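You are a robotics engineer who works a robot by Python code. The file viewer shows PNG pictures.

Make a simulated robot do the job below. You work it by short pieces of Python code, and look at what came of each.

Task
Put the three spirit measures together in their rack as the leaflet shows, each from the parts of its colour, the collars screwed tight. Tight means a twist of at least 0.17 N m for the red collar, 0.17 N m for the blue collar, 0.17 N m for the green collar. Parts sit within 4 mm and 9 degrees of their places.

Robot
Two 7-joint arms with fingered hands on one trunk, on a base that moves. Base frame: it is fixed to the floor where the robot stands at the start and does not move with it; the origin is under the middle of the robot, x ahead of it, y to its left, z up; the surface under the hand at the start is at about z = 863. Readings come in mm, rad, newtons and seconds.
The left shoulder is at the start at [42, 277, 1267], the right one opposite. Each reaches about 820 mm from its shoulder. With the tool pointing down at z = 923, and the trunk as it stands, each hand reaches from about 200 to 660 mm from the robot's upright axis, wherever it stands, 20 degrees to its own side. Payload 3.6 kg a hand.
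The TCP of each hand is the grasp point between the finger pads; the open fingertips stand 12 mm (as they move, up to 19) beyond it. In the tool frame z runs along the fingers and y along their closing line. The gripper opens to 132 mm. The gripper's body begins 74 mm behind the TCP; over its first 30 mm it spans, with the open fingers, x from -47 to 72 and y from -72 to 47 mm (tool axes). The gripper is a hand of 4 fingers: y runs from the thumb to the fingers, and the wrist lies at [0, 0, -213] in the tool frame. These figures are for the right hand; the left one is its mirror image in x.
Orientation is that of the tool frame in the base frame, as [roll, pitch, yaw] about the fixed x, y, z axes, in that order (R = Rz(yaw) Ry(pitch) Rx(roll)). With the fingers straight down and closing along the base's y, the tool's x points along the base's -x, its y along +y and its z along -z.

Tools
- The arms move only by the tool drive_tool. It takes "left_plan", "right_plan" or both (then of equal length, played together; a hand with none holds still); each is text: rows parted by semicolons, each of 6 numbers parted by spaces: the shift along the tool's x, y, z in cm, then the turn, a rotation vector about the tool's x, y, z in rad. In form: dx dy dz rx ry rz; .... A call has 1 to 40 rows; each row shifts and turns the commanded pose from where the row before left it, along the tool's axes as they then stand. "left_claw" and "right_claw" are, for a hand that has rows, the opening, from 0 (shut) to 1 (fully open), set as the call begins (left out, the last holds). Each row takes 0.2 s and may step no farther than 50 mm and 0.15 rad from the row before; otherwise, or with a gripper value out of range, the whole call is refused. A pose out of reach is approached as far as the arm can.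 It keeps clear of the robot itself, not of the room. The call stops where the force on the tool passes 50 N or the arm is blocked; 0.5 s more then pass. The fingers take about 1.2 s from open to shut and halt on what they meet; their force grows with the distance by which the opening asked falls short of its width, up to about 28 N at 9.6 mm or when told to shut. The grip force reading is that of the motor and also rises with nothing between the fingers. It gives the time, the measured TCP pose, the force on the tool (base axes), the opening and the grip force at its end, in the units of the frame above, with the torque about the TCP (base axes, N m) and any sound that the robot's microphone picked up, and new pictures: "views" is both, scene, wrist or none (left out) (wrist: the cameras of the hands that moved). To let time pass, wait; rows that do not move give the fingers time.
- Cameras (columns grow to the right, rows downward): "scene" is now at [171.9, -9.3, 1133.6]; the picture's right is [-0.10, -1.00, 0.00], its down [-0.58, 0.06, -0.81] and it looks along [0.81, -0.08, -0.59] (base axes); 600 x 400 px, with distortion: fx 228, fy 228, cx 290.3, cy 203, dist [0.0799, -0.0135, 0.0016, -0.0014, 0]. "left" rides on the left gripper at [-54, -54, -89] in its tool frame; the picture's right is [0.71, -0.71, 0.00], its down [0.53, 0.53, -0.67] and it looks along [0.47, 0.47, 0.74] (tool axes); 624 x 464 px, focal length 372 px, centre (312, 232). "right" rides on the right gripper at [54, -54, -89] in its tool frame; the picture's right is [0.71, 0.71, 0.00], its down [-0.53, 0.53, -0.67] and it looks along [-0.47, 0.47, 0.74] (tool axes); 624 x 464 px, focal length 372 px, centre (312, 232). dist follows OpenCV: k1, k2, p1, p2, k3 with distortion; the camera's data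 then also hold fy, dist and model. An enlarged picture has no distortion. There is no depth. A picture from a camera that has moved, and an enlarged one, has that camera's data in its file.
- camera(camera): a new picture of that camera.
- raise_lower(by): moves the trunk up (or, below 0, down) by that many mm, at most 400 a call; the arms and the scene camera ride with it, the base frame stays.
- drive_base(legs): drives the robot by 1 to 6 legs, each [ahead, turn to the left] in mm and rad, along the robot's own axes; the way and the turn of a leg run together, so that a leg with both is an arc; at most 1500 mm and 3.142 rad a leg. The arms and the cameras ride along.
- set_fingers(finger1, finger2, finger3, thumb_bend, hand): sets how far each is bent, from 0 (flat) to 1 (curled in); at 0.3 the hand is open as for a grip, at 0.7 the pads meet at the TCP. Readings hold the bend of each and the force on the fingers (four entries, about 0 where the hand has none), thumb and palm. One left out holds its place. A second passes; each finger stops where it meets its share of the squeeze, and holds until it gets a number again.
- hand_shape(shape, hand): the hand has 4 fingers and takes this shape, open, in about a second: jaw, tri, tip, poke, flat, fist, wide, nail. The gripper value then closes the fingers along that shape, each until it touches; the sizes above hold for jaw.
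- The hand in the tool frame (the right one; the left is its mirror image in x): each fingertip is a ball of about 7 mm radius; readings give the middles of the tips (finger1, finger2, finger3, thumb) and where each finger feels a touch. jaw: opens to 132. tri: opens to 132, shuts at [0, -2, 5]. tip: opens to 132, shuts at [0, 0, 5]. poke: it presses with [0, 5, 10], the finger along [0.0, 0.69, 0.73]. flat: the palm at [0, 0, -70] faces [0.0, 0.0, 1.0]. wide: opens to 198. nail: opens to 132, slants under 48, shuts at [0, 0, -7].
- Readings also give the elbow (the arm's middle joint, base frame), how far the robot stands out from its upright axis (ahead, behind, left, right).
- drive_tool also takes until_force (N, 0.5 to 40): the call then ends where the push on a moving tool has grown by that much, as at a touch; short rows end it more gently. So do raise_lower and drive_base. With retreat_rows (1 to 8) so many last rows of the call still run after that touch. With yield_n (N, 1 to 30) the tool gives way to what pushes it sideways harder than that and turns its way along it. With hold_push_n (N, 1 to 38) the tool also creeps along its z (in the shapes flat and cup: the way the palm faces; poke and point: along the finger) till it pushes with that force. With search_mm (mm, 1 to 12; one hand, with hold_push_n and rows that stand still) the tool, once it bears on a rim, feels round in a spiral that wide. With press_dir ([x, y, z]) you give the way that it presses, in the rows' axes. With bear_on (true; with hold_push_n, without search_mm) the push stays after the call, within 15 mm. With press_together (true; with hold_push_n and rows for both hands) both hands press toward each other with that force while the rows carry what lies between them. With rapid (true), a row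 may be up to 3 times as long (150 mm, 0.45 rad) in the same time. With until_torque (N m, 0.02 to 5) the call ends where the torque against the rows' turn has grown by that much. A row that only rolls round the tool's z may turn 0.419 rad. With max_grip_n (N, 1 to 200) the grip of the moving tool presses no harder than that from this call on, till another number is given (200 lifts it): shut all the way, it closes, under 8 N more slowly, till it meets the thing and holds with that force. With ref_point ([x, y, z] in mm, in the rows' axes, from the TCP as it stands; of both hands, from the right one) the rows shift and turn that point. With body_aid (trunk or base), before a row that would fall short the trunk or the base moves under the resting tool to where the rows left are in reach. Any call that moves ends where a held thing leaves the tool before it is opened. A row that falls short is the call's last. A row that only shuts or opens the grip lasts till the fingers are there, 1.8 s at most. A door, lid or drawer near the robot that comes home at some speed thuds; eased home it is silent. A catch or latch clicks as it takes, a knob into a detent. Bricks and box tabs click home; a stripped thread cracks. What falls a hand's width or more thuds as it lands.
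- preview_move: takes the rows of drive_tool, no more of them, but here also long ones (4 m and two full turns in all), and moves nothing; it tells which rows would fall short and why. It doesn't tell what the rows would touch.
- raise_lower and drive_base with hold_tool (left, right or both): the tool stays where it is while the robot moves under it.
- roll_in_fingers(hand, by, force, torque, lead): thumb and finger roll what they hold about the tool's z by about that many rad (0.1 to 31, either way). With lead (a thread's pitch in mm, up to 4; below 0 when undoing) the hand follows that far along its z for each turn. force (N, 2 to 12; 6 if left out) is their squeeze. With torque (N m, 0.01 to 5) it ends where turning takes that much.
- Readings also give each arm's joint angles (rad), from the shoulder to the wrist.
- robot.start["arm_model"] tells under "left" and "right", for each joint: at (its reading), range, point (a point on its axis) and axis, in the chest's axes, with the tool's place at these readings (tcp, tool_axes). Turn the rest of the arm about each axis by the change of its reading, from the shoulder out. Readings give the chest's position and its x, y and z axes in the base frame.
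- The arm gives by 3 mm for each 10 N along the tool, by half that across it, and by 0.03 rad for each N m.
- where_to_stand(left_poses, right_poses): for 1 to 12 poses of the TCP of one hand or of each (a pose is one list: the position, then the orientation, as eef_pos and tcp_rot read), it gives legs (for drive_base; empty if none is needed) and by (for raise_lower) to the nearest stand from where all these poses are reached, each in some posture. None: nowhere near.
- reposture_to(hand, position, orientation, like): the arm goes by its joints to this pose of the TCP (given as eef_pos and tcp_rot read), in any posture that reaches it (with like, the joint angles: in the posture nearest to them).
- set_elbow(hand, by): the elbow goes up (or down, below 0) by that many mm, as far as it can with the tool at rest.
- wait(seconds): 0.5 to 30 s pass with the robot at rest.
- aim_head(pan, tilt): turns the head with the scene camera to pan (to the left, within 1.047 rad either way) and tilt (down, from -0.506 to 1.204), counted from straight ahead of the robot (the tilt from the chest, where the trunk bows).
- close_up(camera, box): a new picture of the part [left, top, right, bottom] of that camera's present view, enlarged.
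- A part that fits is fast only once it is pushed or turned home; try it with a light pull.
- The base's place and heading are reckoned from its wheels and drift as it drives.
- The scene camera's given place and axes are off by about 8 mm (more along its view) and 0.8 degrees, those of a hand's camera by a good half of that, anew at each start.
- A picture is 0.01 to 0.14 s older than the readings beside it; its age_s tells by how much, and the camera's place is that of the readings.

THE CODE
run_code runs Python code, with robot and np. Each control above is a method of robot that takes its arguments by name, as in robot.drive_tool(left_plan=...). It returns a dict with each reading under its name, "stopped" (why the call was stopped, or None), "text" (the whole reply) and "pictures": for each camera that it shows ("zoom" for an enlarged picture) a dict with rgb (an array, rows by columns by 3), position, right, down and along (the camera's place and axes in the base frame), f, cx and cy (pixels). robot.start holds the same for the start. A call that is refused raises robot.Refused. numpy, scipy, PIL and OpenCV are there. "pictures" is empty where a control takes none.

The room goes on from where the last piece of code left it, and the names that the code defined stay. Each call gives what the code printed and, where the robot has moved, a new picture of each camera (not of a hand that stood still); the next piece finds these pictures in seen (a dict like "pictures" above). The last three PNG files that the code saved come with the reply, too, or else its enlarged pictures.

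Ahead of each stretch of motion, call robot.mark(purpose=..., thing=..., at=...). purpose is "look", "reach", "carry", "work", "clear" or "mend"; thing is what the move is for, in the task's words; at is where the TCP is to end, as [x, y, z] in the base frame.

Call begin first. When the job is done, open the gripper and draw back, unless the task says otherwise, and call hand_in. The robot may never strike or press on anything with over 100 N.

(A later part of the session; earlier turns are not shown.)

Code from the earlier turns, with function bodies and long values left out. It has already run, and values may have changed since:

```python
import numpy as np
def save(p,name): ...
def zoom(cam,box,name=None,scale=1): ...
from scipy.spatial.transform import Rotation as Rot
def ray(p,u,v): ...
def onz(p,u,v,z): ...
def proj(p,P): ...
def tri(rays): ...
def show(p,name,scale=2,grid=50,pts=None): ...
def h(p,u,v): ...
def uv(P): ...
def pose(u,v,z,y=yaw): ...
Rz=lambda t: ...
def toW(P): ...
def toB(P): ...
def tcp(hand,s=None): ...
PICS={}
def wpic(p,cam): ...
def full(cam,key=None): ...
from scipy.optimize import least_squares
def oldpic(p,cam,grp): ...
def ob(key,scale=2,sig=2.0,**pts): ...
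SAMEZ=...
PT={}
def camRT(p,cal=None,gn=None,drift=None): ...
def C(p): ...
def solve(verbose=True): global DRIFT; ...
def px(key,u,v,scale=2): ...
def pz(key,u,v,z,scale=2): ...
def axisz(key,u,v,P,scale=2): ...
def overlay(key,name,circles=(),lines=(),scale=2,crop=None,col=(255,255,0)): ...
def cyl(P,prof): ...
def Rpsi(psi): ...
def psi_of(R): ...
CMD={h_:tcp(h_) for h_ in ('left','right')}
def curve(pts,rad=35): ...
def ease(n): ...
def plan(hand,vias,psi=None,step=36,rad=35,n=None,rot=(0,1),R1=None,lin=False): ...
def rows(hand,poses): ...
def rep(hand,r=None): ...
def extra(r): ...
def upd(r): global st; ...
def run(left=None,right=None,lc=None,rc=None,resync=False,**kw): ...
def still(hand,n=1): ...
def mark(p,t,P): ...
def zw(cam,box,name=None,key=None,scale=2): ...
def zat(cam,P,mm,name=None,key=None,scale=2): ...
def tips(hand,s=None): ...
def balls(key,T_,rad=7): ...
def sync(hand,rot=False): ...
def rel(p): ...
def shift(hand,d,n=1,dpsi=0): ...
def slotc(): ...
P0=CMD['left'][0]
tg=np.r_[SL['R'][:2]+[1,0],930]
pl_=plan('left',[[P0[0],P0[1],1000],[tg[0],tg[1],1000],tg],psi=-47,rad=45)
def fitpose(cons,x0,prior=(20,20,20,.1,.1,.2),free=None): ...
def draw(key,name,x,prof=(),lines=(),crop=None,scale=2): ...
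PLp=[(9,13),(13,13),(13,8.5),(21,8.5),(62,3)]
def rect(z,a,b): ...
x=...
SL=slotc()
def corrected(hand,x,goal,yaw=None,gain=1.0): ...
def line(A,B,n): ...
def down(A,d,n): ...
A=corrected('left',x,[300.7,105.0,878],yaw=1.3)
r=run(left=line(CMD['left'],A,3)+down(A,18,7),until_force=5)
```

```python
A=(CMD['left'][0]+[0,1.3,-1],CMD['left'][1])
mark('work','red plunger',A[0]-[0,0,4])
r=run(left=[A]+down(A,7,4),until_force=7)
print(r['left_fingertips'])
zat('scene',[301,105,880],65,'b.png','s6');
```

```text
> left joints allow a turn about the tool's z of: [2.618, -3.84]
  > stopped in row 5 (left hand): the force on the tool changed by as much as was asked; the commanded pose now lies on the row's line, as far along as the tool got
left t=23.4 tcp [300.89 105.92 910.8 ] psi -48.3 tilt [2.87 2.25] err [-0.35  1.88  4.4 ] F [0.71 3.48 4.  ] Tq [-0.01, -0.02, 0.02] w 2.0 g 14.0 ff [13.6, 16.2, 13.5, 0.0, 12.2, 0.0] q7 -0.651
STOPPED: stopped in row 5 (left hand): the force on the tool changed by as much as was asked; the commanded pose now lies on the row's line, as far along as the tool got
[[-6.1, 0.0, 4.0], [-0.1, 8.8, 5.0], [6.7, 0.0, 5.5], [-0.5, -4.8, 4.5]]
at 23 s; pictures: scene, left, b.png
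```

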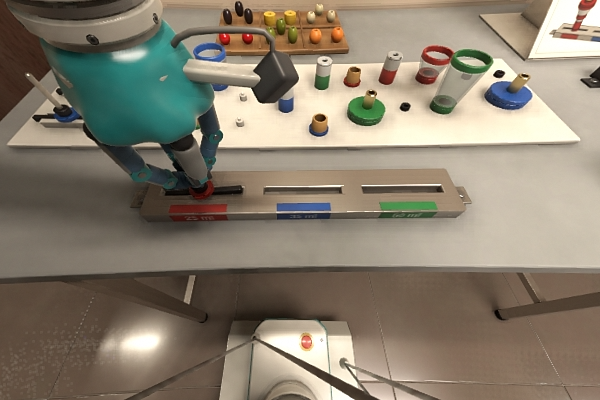

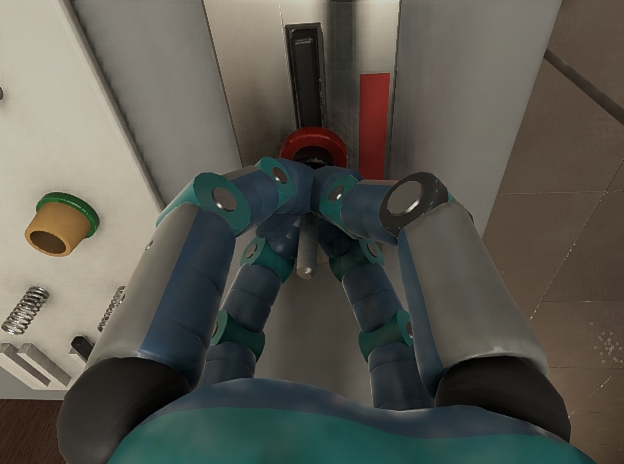

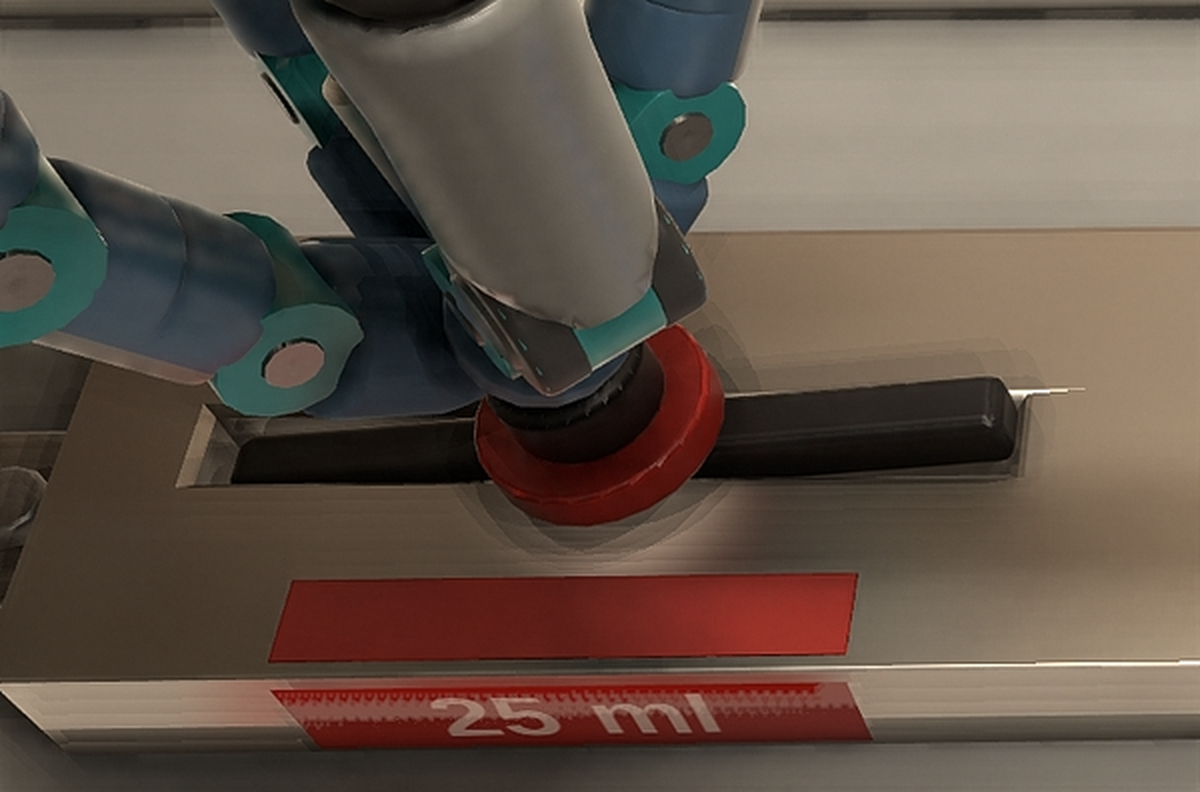

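```python
zat('scene',[301,148,872],20,'a.png','s6a',scale=1)
zat('scene',[301,62,872],20,'b.png','s6b',scale=1)
zw('left',[255,5,359,85],'c.png','l6b',scale=1);
```

```text
at 23 s; pictures: a.png, b.png, c.png
```

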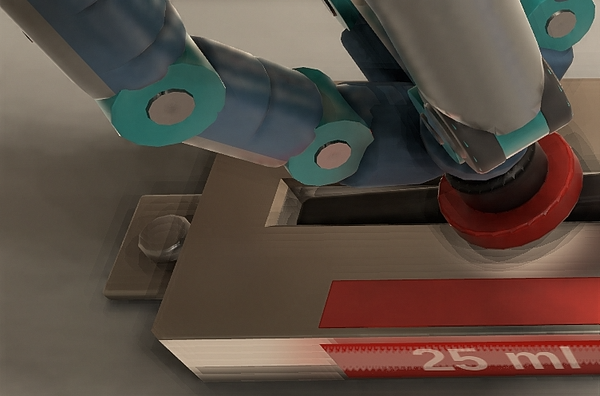

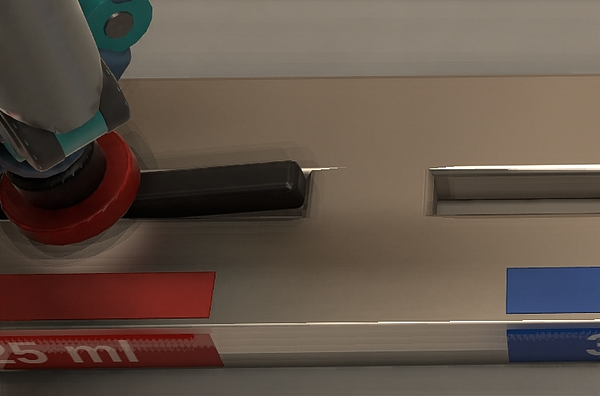

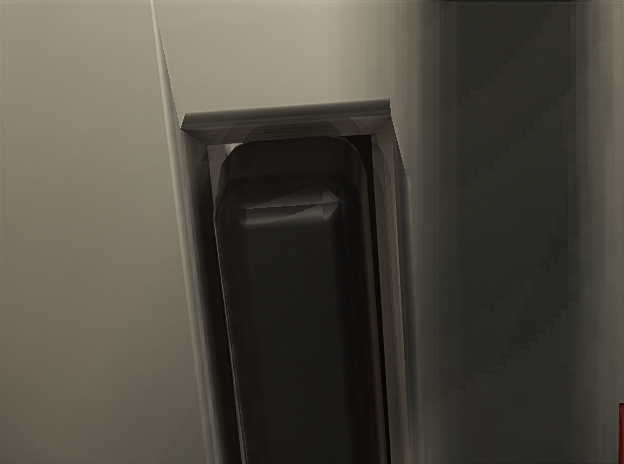

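```python
A=(CMD['left'][0]+[0,1.8,0.8],CMD['left'][1])
B=(A[0]+[0,-1.5,-3.5],Rot.from_rotvec([np.radians(3),0,0]).as_matrix()@A[1])
mark('work','red plunger',B[0])
r=run(left=[A,A]+line(A,B,3)+down(B,3,2),until_force=7)
print(r['left_fingertips'])
zat('scene',[301,105,880],65,'b.png','s6');
```

```text
> left joints allow a turn about the tool's z of: [2.443, -3.84]
  > stopped in row 7 (left hand): the force on the tool changed by as much as was asked; the commanded pose now lies on the row's line, as far along as the tool got
left t=25.3 tcp [301.2  105.94 910.7 ] psi -48.3 tilt [2.79 5.01] err [ 0.32 -0.29  5.6 ] F [0.04 2.15 2.7 ] Tq [0.01, 0.03, -0.02] w 2.0 g 13.9 ff [13.5, 16.1, 13.5, 0.0, 11.5, 0.1] q7 -0.641
STOPPED: stopped in row 7 (left hand): the force on the tool changed by as much as was asked; the commanded pose now lies on the row's line, as far along as the tool got
[[-6.1, 0.0, 4.0], [-0.1, 8.8, 5.0], [6.7, 0.0, 5.5], [-0.5, -4.8, 4.5]]
at 25 s; pictures: scene, b.png
```

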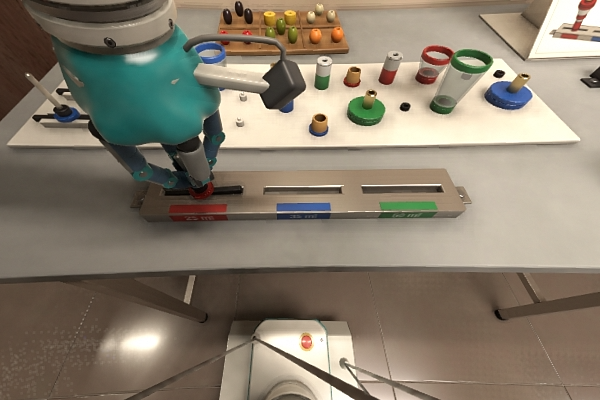

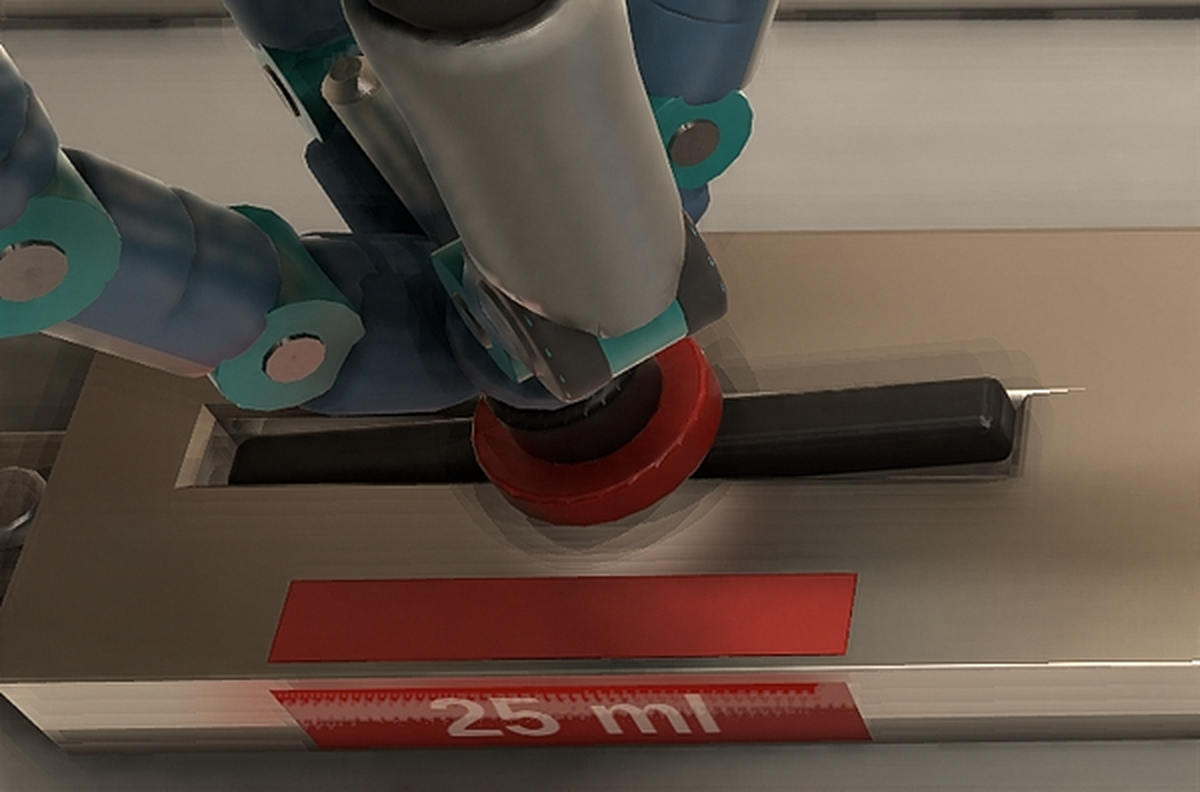

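```python
zw('left',[200,10,430,290],'a.png','l6')
zw('left',[255,5,359,85],'c.png','l6b',scale=1);
```

```text
at 25 s; pictures: a.png, c.png
```

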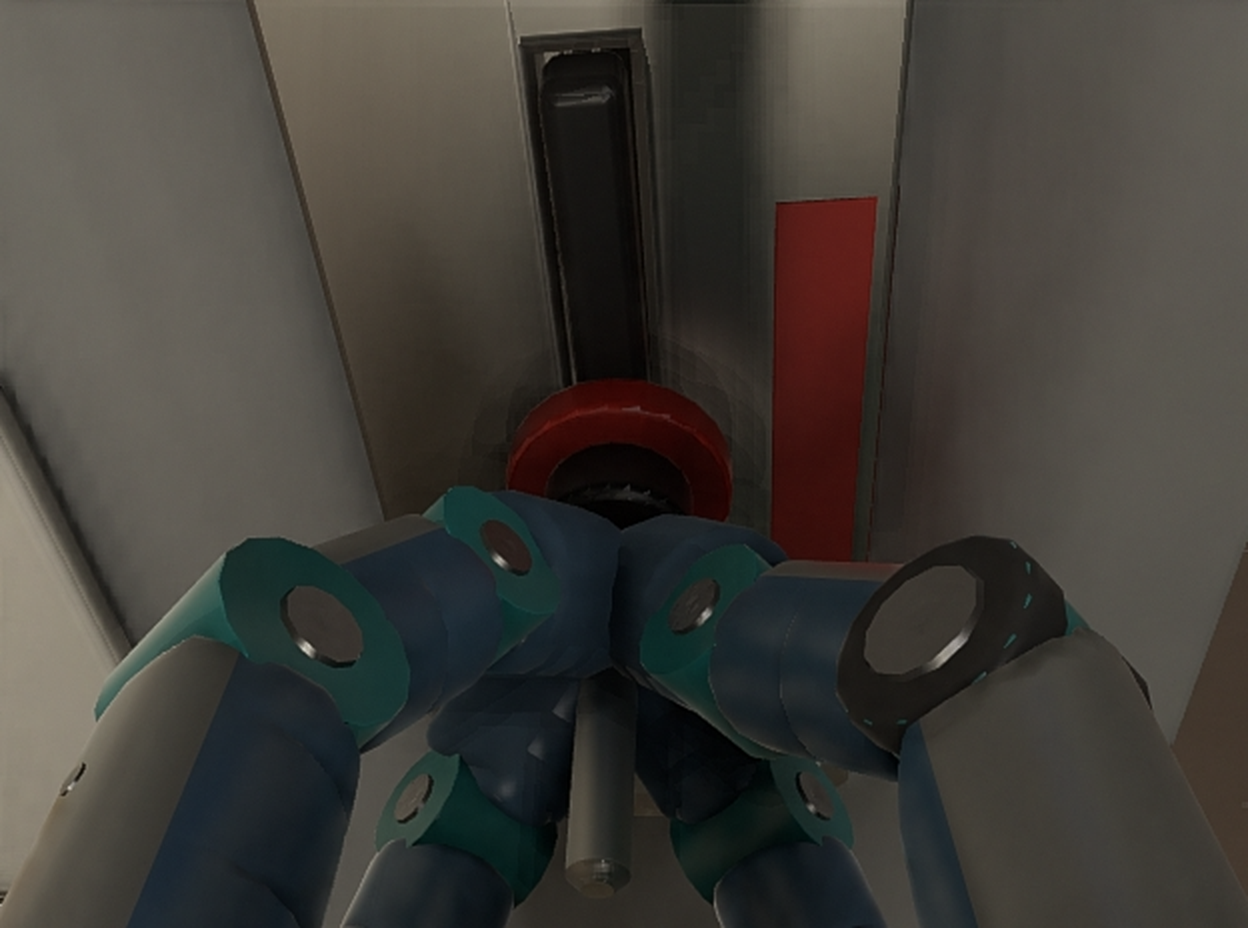

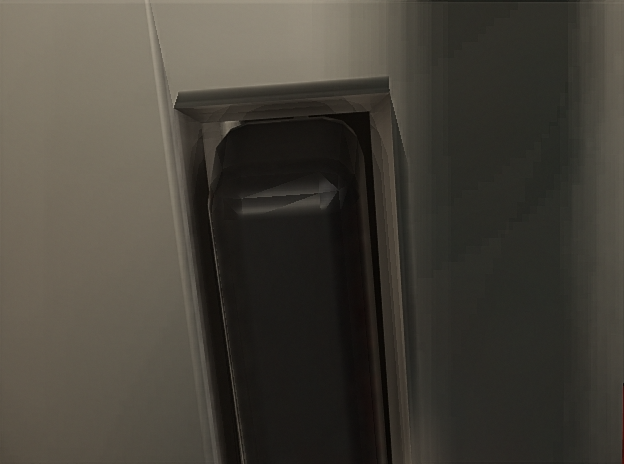

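```python
ob('l6',rA=(776,203),rB=(877,197),sR3=(520,39),sR4=(641,30))
ob('s6',rD=(292,581),rC=(268,662),rA=(857,573),rB=(847,654),sR1=(203,404),sR2=(175,487),sR4=(1021,477))
SD=solve()
x=fitpose([('l6','p',(0,0,64.5),[(598,887)]),('s6','p',(0,0,64.5),[(345,68)]),
 ('l6','c',(12.5,12.7),[(620,407),(507,485),(732,495),(560,421),(690,428)]),
 ('s6','c',(12.5,12.7),[(473,435),(565,497),(660,463),(708,400)]),
 ('l6','l',[(0,-44,7),(0,44,7)],[(581,110),(609,380)]),
 ('s6','l',[(4,-44,8.5),(4,44,8.5)],[(260,436),(460,419),(740,394),(970,378)]),
 ],[301,105,868,0,0,0])
R=Rot.from_rotvec([x[3],x[4],0]).as_matrix()@Rz(x[5])
for q in [(0,-44,0),(0,-44,8),(0,44,0),(0,44,8)]: print(q,R@q+x[:3])
print([PT['sR%d'%i] for i in (1,2,3,4)])
draw('s6','b.png',x,[(12.5,12.7),(9,12.7)],[rect(8.5,4,44),rect(0.5,4,44)],crop=(100,300,1100,600));
```

```text
cost 40.66152850790242 n 491 240
scene [-6.84  8.55  5.98] [-0.31  0.32 -0.4 ] sd [1.37 1.42 1.67] [0.1  0.09 0.09]
left [ 0.48  2.31 -2.33] [ 0.21  0.03 -0.41] sd [1.28 1.65 1.61] [0.17 0.17 0.14]
right [ 4.63  2.98 -3.57] [-0.04  0.13  0.1 ] sd [2.08 1.59 1.87] [0.13 0.15 0.13]
RZ3 [('bA', [-0.33, 0.67]), ('bC', [0.66, -0.71])]
pose [300.53 103.89 868.63] deg [-5.91  0.28  1.92] res mm [-0.39  0.2   0.05  0.21 -0.24  0.34  0.13 -0.44 -0.22 -0.15 -1.15 -0.31  0.74 -0.02  0.4  -0.45 -0.43 -0.26 -0.64]
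(0, -44, 0) [302.01  60.14 873.15]
(0, -44, 8) [302.05  60.97 881.11]
(0, 44, 0) [299.05 147.63 864.11]
(0, 44, 8) [299.09 148.45 872.07]
[array([305.46, 150.75, 875.23]), array([293.82, 150.52, 875.33]), array([307.63,  58.72, 875.3 ]), array([296.13,  58.53, 875.29])]
at 25 s; pictures: b.png
```

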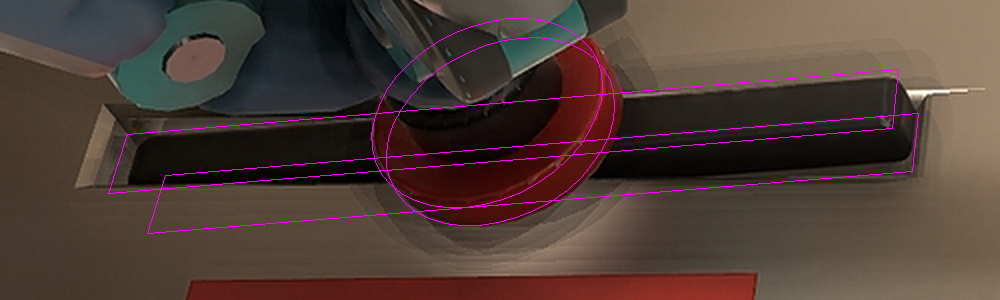

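```python
A=(CMD['left'][0]+[-0.3,2.0,0.8],CMD['left'][1])
mark('mend','red plunger',A[0]-[0,0,4])
r=run(left=[A,A]+down(A,6,4),until_force=6)
zat('scene',[301,105,880],65,'b.png','s6');
```

```text
> left joints allow a turn about the tool's z of: [2.618, -3.84]
  > stopped in row 6 (left hand): the force on the tool changed by as much as was asked; the commanded pose now lies on the row's line, as far along as the tool got
left t=27.2 tcp [300.28 106.12 909.2 ] psi -48.3 tilt [2.86 4.92] err [-0.63 -1.82  3.7 ] F [ 0.77 -1.74  3.1 ] Tq [-0.04, -0.01, -0.03] w 2.3 g 14.5 ff [13.3, 14.8, 13.1, 0.0, 9.7, 0.0] q7 -0.641
STOPPED: stopped in row 6 (left hand): the force on the tool changed by as much as was asked; the commanded pose now lies on the row's line, as far along as the tool got
at 27 s; pictures: scene, b.png
```

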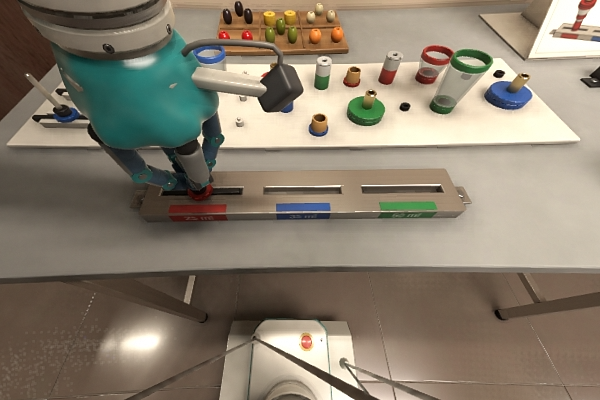

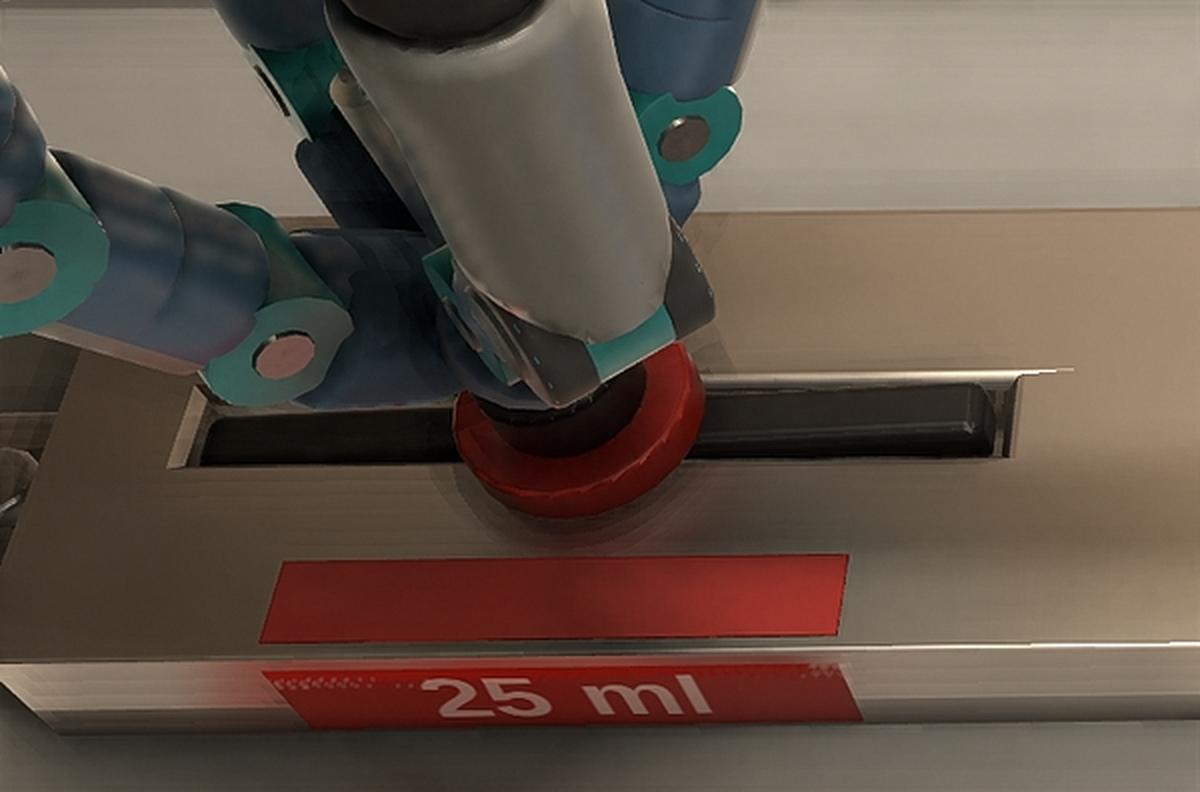

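```python
A=(CMD['left'][0]+[0.3,-1.5,0],CMD['left'][1])
mark('work','red plunger',A[0]-[0,0,1])
r=run(left=line(CMD['left'],A,2)+[A]*4,hold_push_n=10,yield_n=2,resync=True)
zat('scene',[301,105,880],65,'b.png','s6');
```

```text
> left joints allow a turn about the tool's z of: [2.618, -3.84]
left t=28.7 tcp [298.57 103.87 908.5 ] psi -48.5 tilt [3.16 4.85] err [-2.01 -0.75 -0.7 ] F [-0.52 -2.01 10.5 ] Tq [0.0, -0.02, -0.05] w 1.6 g 13.4 ff [14.3, 14.7, 13.3, 0.0, 13.0, 0.0] q7 -0.641
at 29 s; pictures: scene, b.png
```

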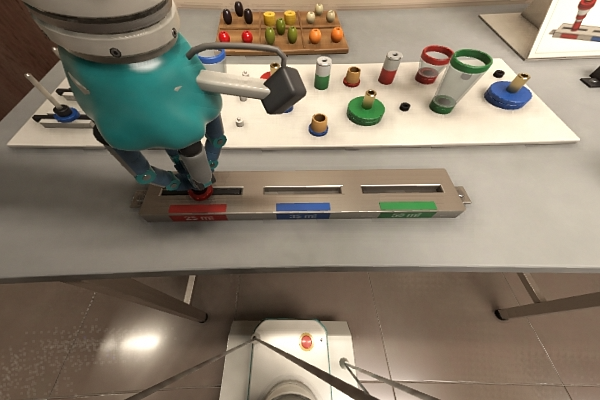

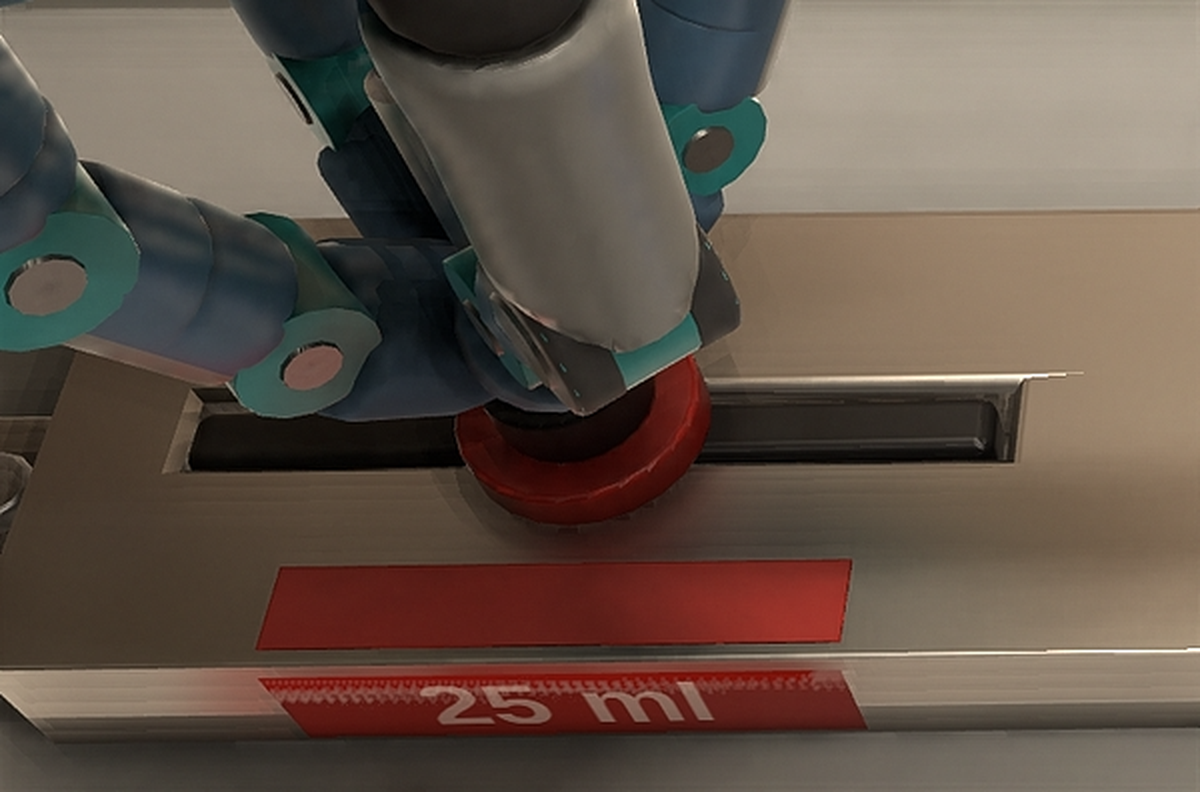

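```python
mark('work','red plunger',CMD['left'][0]+[0,0,2])
r=run(left=shift('left',[0,0,5],4)+[shift('left',[0,0,5])[0]]*2,resync=True)
zat('scene',[301,105,880],65,'b.png','s6');
```

```text
> left joints allow a turn about the tool's z of: [2.618, -3.84]
left t=30.0 tcp [299.78 106.04 909.3 ] psi -48.4 tilt [2.75 4.88] err [ 1.21  2.17 -4.2 ] F [-0.15 -1.87  1.6 ] Tq [0.0, 0.02, -0.06] w 1.5 g 13.7 ff [13.8, 13.7, 12.5, 0.0, 11.7, 0.0] q7 -0.641
at 30 s; pictures: scene, b.png
```

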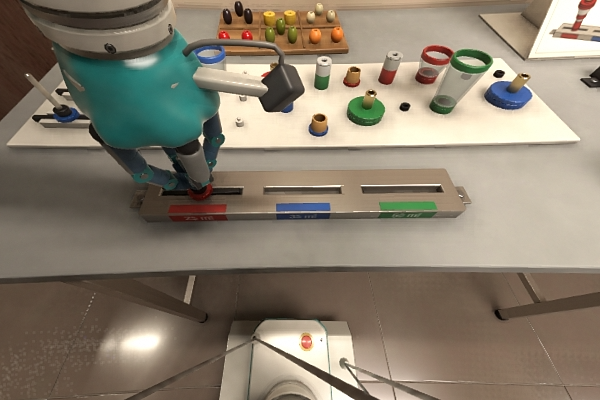

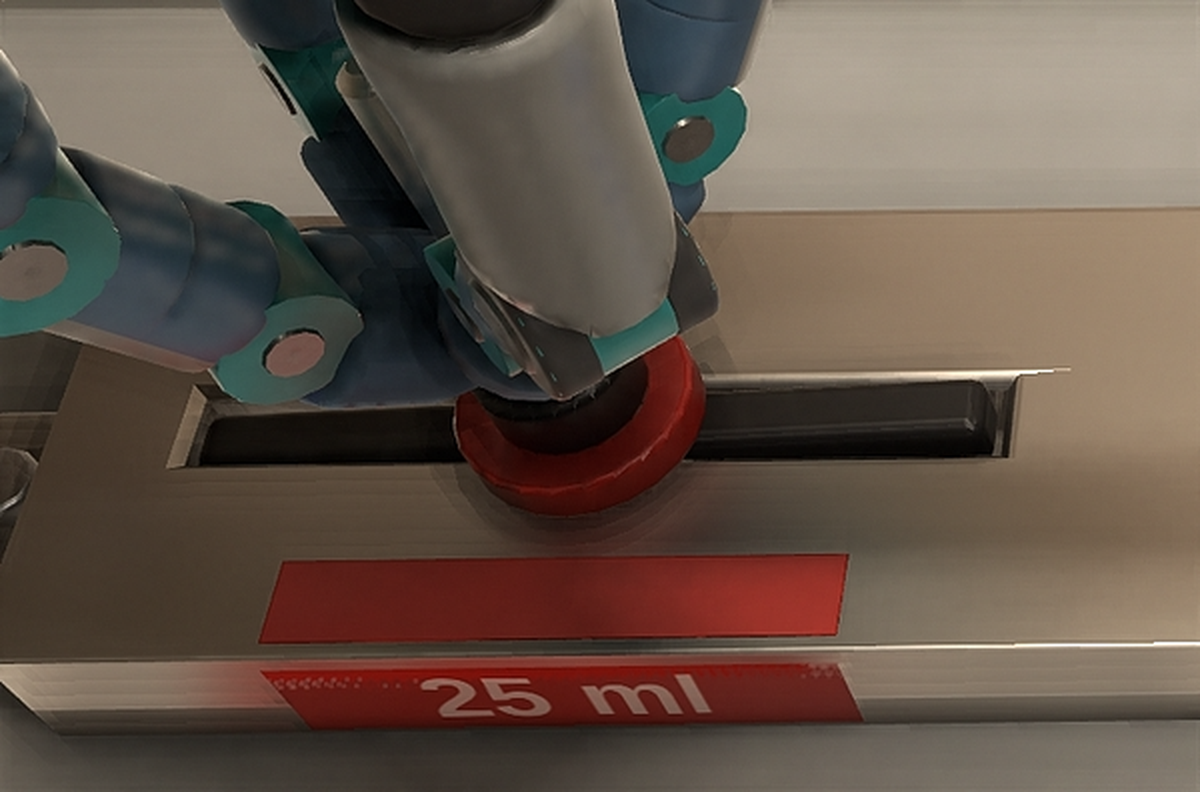

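```python
Rl,tl=camRT(PICS['l6']); Rx_=Rot.from_rotvec([x[3],x[4],0]).as_matrix()
GC={'left':Rl.T@(x[:3]+Rx_@[0,0,38]-tl)}; print(GC)
for k in ['l2','l3','l5']:
    Rl,tl=camRT(PICS[k]); print(k,tl+Rl@GC['left'],PICS[k]['tcp'][0])
print(PT['plR'],PT['plB'])
P0=CMD['left'][0]
mark('clear','red plunger',P0+[0,-1.5,55])
A=(P0+[0.5,-1.5,0],CMD['left'][1])
r=run(left=[A,A],lc=26)
tg=np.r_[PT['plB'][:2]+[1.2,-1],906]
mark('reach','blue plunger',tg)
r=run(left=plan('left',[[P0[0],P0[1]-2,975],[tg[0],tg[1],975],tg],psi=-44,rad=22,rot=(0.05,0.8)))
zat('left',tg-[0,0,8],45,'a.png','l7')
zat('scene',[301,105,900],65,'b.png','s7');
```

```text
{'left': array([ -0.54,  -7.43, 126.27])}
l2 [540.75 306.41 904.24] [541.64 305.41 909.4 ]
l3 [542.18 307.31 906.23] [542.66 305.27 912.1 ]
l5 [302.14 107.39 927.82] [302.67 104.89 933.9 ]
[541.43 305.09 930.97] [421.34 302.26 931.14]
  > left joints allow a turn about the tool's z of: [2.618, -3.84]
left t=30.9 tcp [302.   105.81 908.1 ] psi -48.4 tilt [2.71 4.93] err [ 1.72  1.27 -1.2 ] F [0.01 0.54 0.  ] Tq [-0.01, 0.03, -0.01] w 16.2 g 0.2 ff [0.0, 0.0, 0.0, 0.0, 0.0, 0.1] q7 -0.642
  > left joints allow a turn about the tool's z of: [1.571, -4.712]
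left t=33.8 tcp [421.9  299.42 905.7 ] psi -43.9 tilt [0.06 0.47] err [-0.64 -1.84 -0.3 ] F [ 0.16  0.7  -1.  ] Tq [0.0, 0.04, 0.01] w 26.5 g 0.2 ff [0.0, 0.1, 0.1, 0.0, 0.1, 0.1] q7 -1.361
at 34 s; pictures: scene, left, a.png, b.png
```

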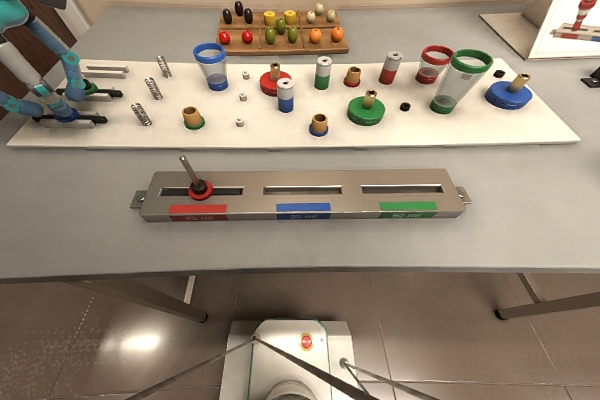

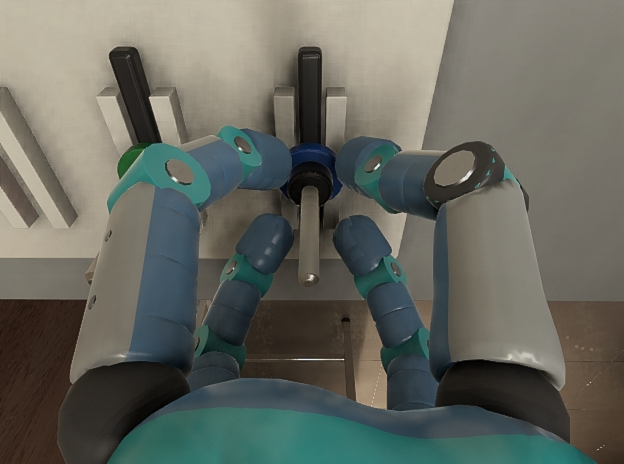

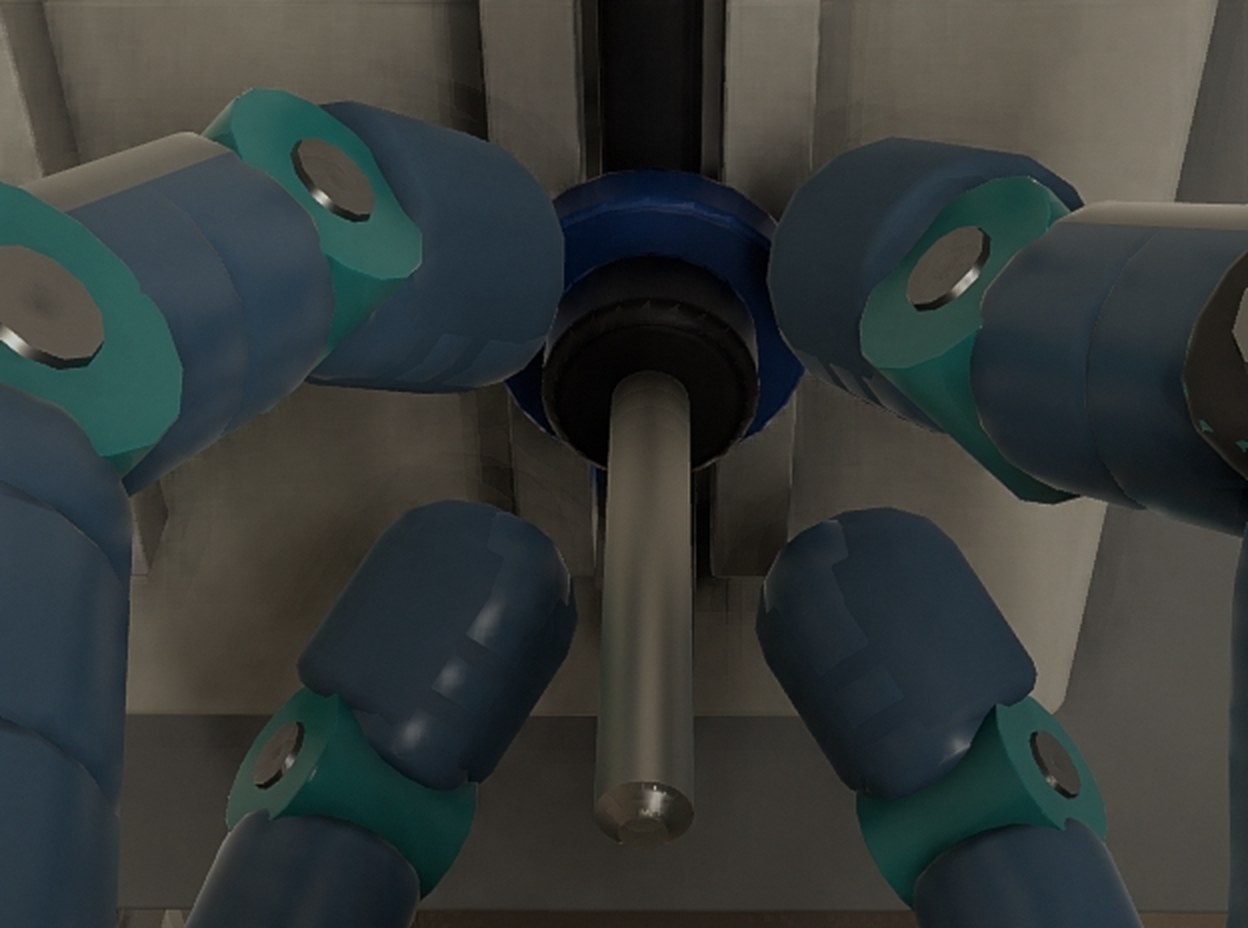

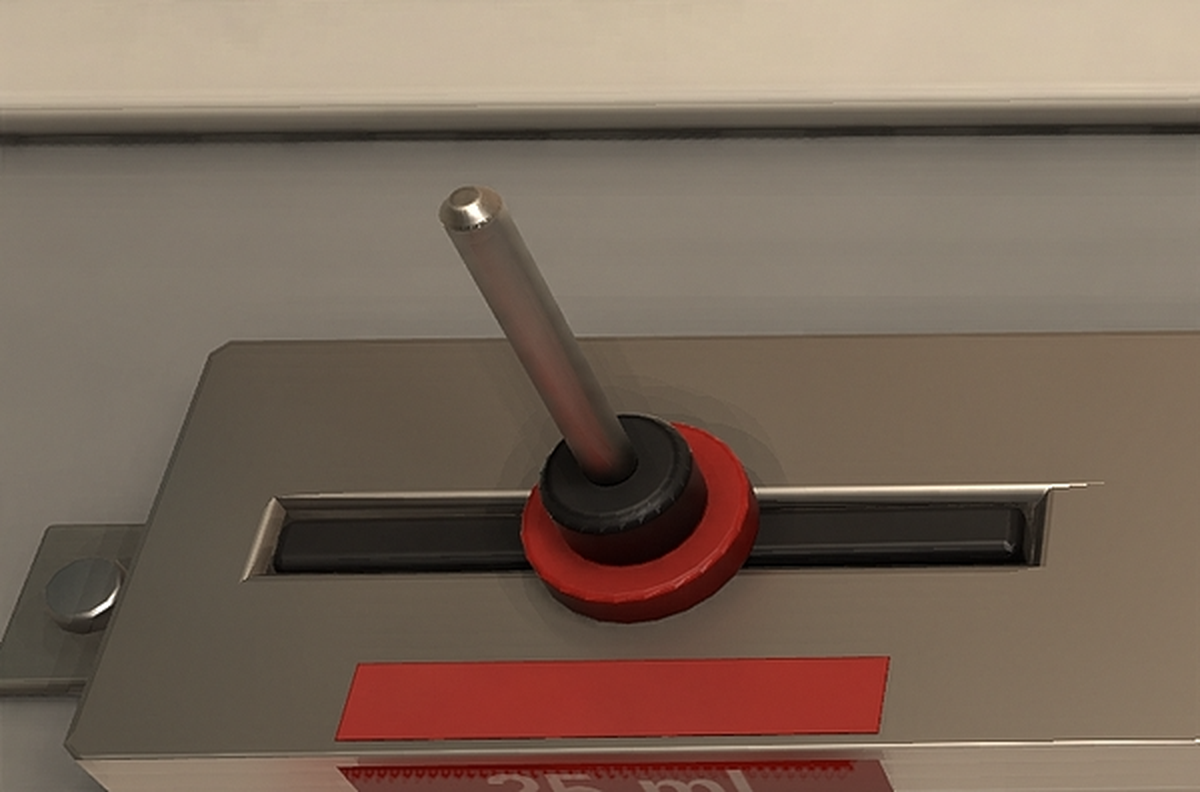

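```python
def gw(hand,key):
    R,t=camRT(PICS[key]); return t+R@GC[hand]
ob('l7',plB=(643,830))
x=fitpose([('l7','p',(0,0,64.5),[(643,830)]),('l7','c',(12.5,12.7),[(655,201),(590,212),(725,216)]),('l7','c',(22.5,3),[(648,371),(610,405),(690,410)])],[421.3,302.3,866.6,0,0,0],prior=(5,5,1,.002,.002,.01))
print(gw('left','l7'),pz('l7',643,830,931.1))
print('red tip',axisz('s7',463,197,np.r_[300.7,104.7,0]),pz('s7',463,197,930))
```

```text
pose [420.82 303.78 865.19] deg [ 0.01 -0.    0.  ] res mm [-0.02 -0.03 -0.21 -0.27 -0.12  0.62  0.14  0.1 ]
[420.57 302.32 898.89] [420.82 302.12 931.1 ]
red tip (np.float64(931.6766004132007), np.float64(0.972392148077543)) [301.76 106.56 930.  ]
at 34 s; pictures: none, as the robot has not moved
```

```python
mark('reach','blue plunger',CMD['left'][0]+[0.6,0.7,0])
A=shift('left',[0.6,0.7,0])[0]
r=run(left=[A]*4,lc=0,max_grip_n=14)
assert min(r['left_finger forces'][:3])>2
SL=slotc(); print(SL)
P0=CMD['left'][0]; tg=np.r_[SL['B'][:2]+[0.5,-1],920]
pl_=plan('left',[[P0[0],P0[1],995],[tg[0],tg[1],995],tg],psi=-44,rad=45)
pv=robot.preview_move(left_plan=rows('left',pl_))['text']; print(pv)
assert 'every row is in reach' in pv
mark('carry','blue plunger',tg)
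r=run(left=pl_)
zw('left',[200,10,430,300],'a.png','l8')
zat('scene',tcp('left')[0]-[0,0,35],60,'b.png','s8');
```

```text
> left joints allow a turn about the tool's z of: [1.571, -4.712]
left t=35.6 tcp [421.89 300.59 904.1 ] psi -44.0 tilt [0.06 0.47] err [-1.26 -1.37 -1.9 ] F [ 0.07 -0.19  0.3 ] Tq [0.0, -0.04, 0.01] w 3.4 g 13.9 ff [11.8, 11.6, 13.8, 0.0, 13.7, 0.0] q7 -1.367
{'R': array([300.82, 104.78, 875.26]), 'B': array([303.56, -10.18, 875.26]), 'G': array([ 306.05, -124.74,  875.26])}
every row is in reach
left fingertips at the last pose, as now bent (base frame): [[547.0, 8.0, 913.0], [549.0, 15.0, 914.0], [541.0, 20.0, 913.0], [537.0, 9.0, 913.0]]
  > left joints allow a turn about the tool's z of: [2.443, -3.84]
left t=39.1 tcp [307.49 -10.91 919.8 ] psi -44.0 tilt [-0.14  0.18] err [ 3.44  0.27 -0.2 ] F [-0.73 -0.06 -0.4 ] Tq [0.01, 0.02, -0.01] w 3.2 g 14.4 ff [11.7, 11.0, 12.4, 0.0, 14.6, 0.0] q7 -0.562
at 39 s; pictures: scene, left, a.png, b.png
```

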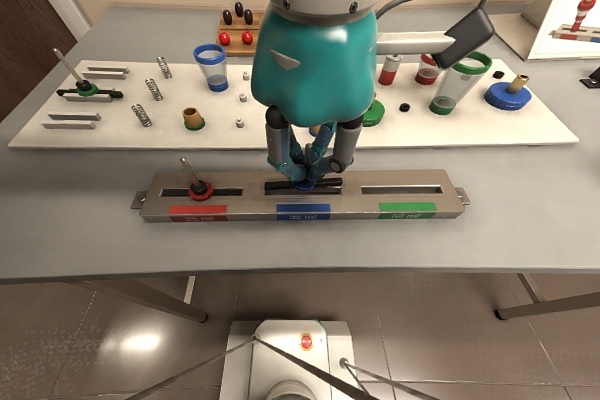

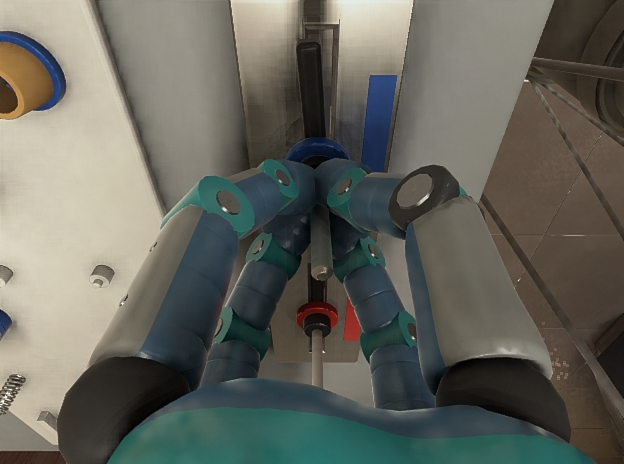

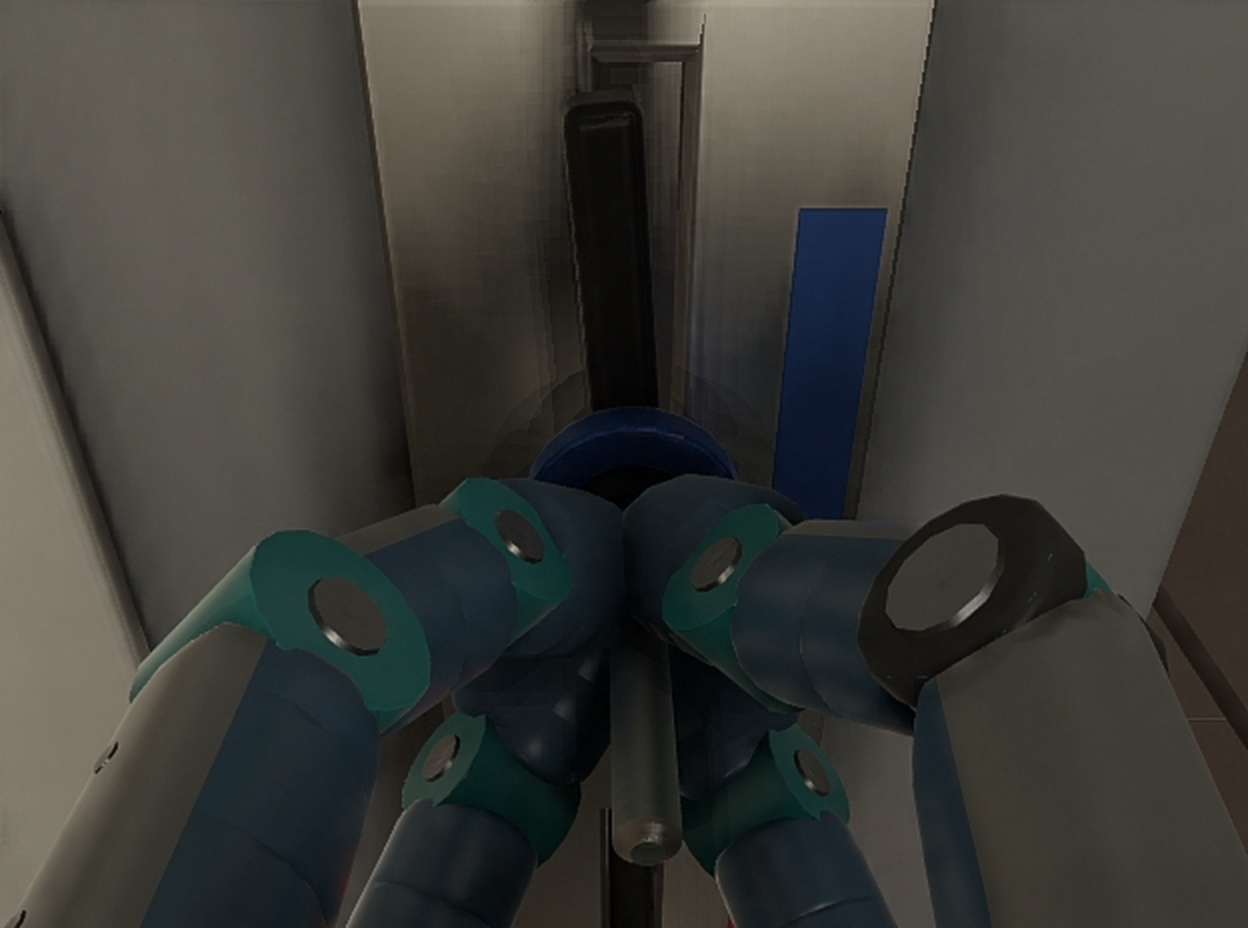

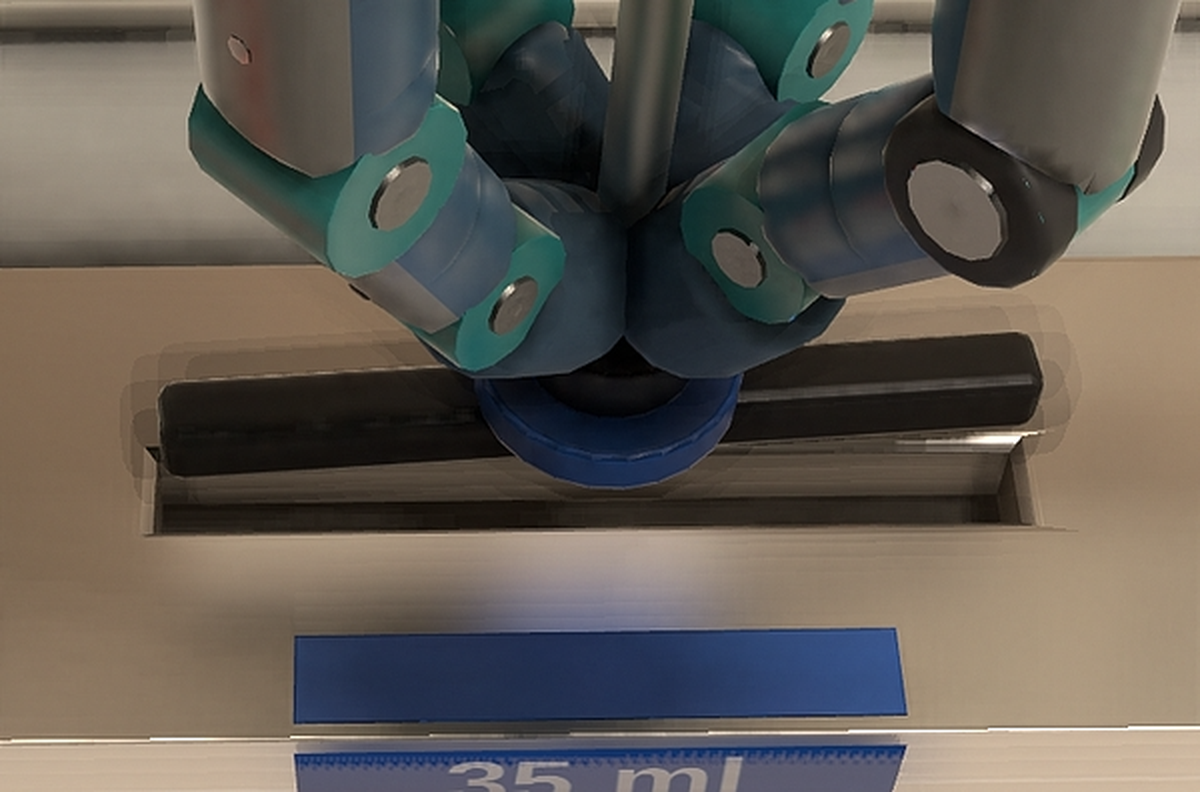

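```python
ob('l8',bA=(799,209),bB=(887,209))
ob('s8',bD=(294,636),bC=(294,723),bA=(896,628),bB=(906,715),sB1=(146,447),sB2=(144,535),sB3=(1029,433),sB4=(1041,527))
SAMEZ[7]+=['sB1','sB2','sB3','sB4']
zw('left',[50,235,154,313],'a.png','l8b',scale=1)
zat('scene',tcp('left')[0]+[0,0,20],30,'b.png','s8b',scale=1);
```

```text
at 39 s; pictures: a.png, b.png
```

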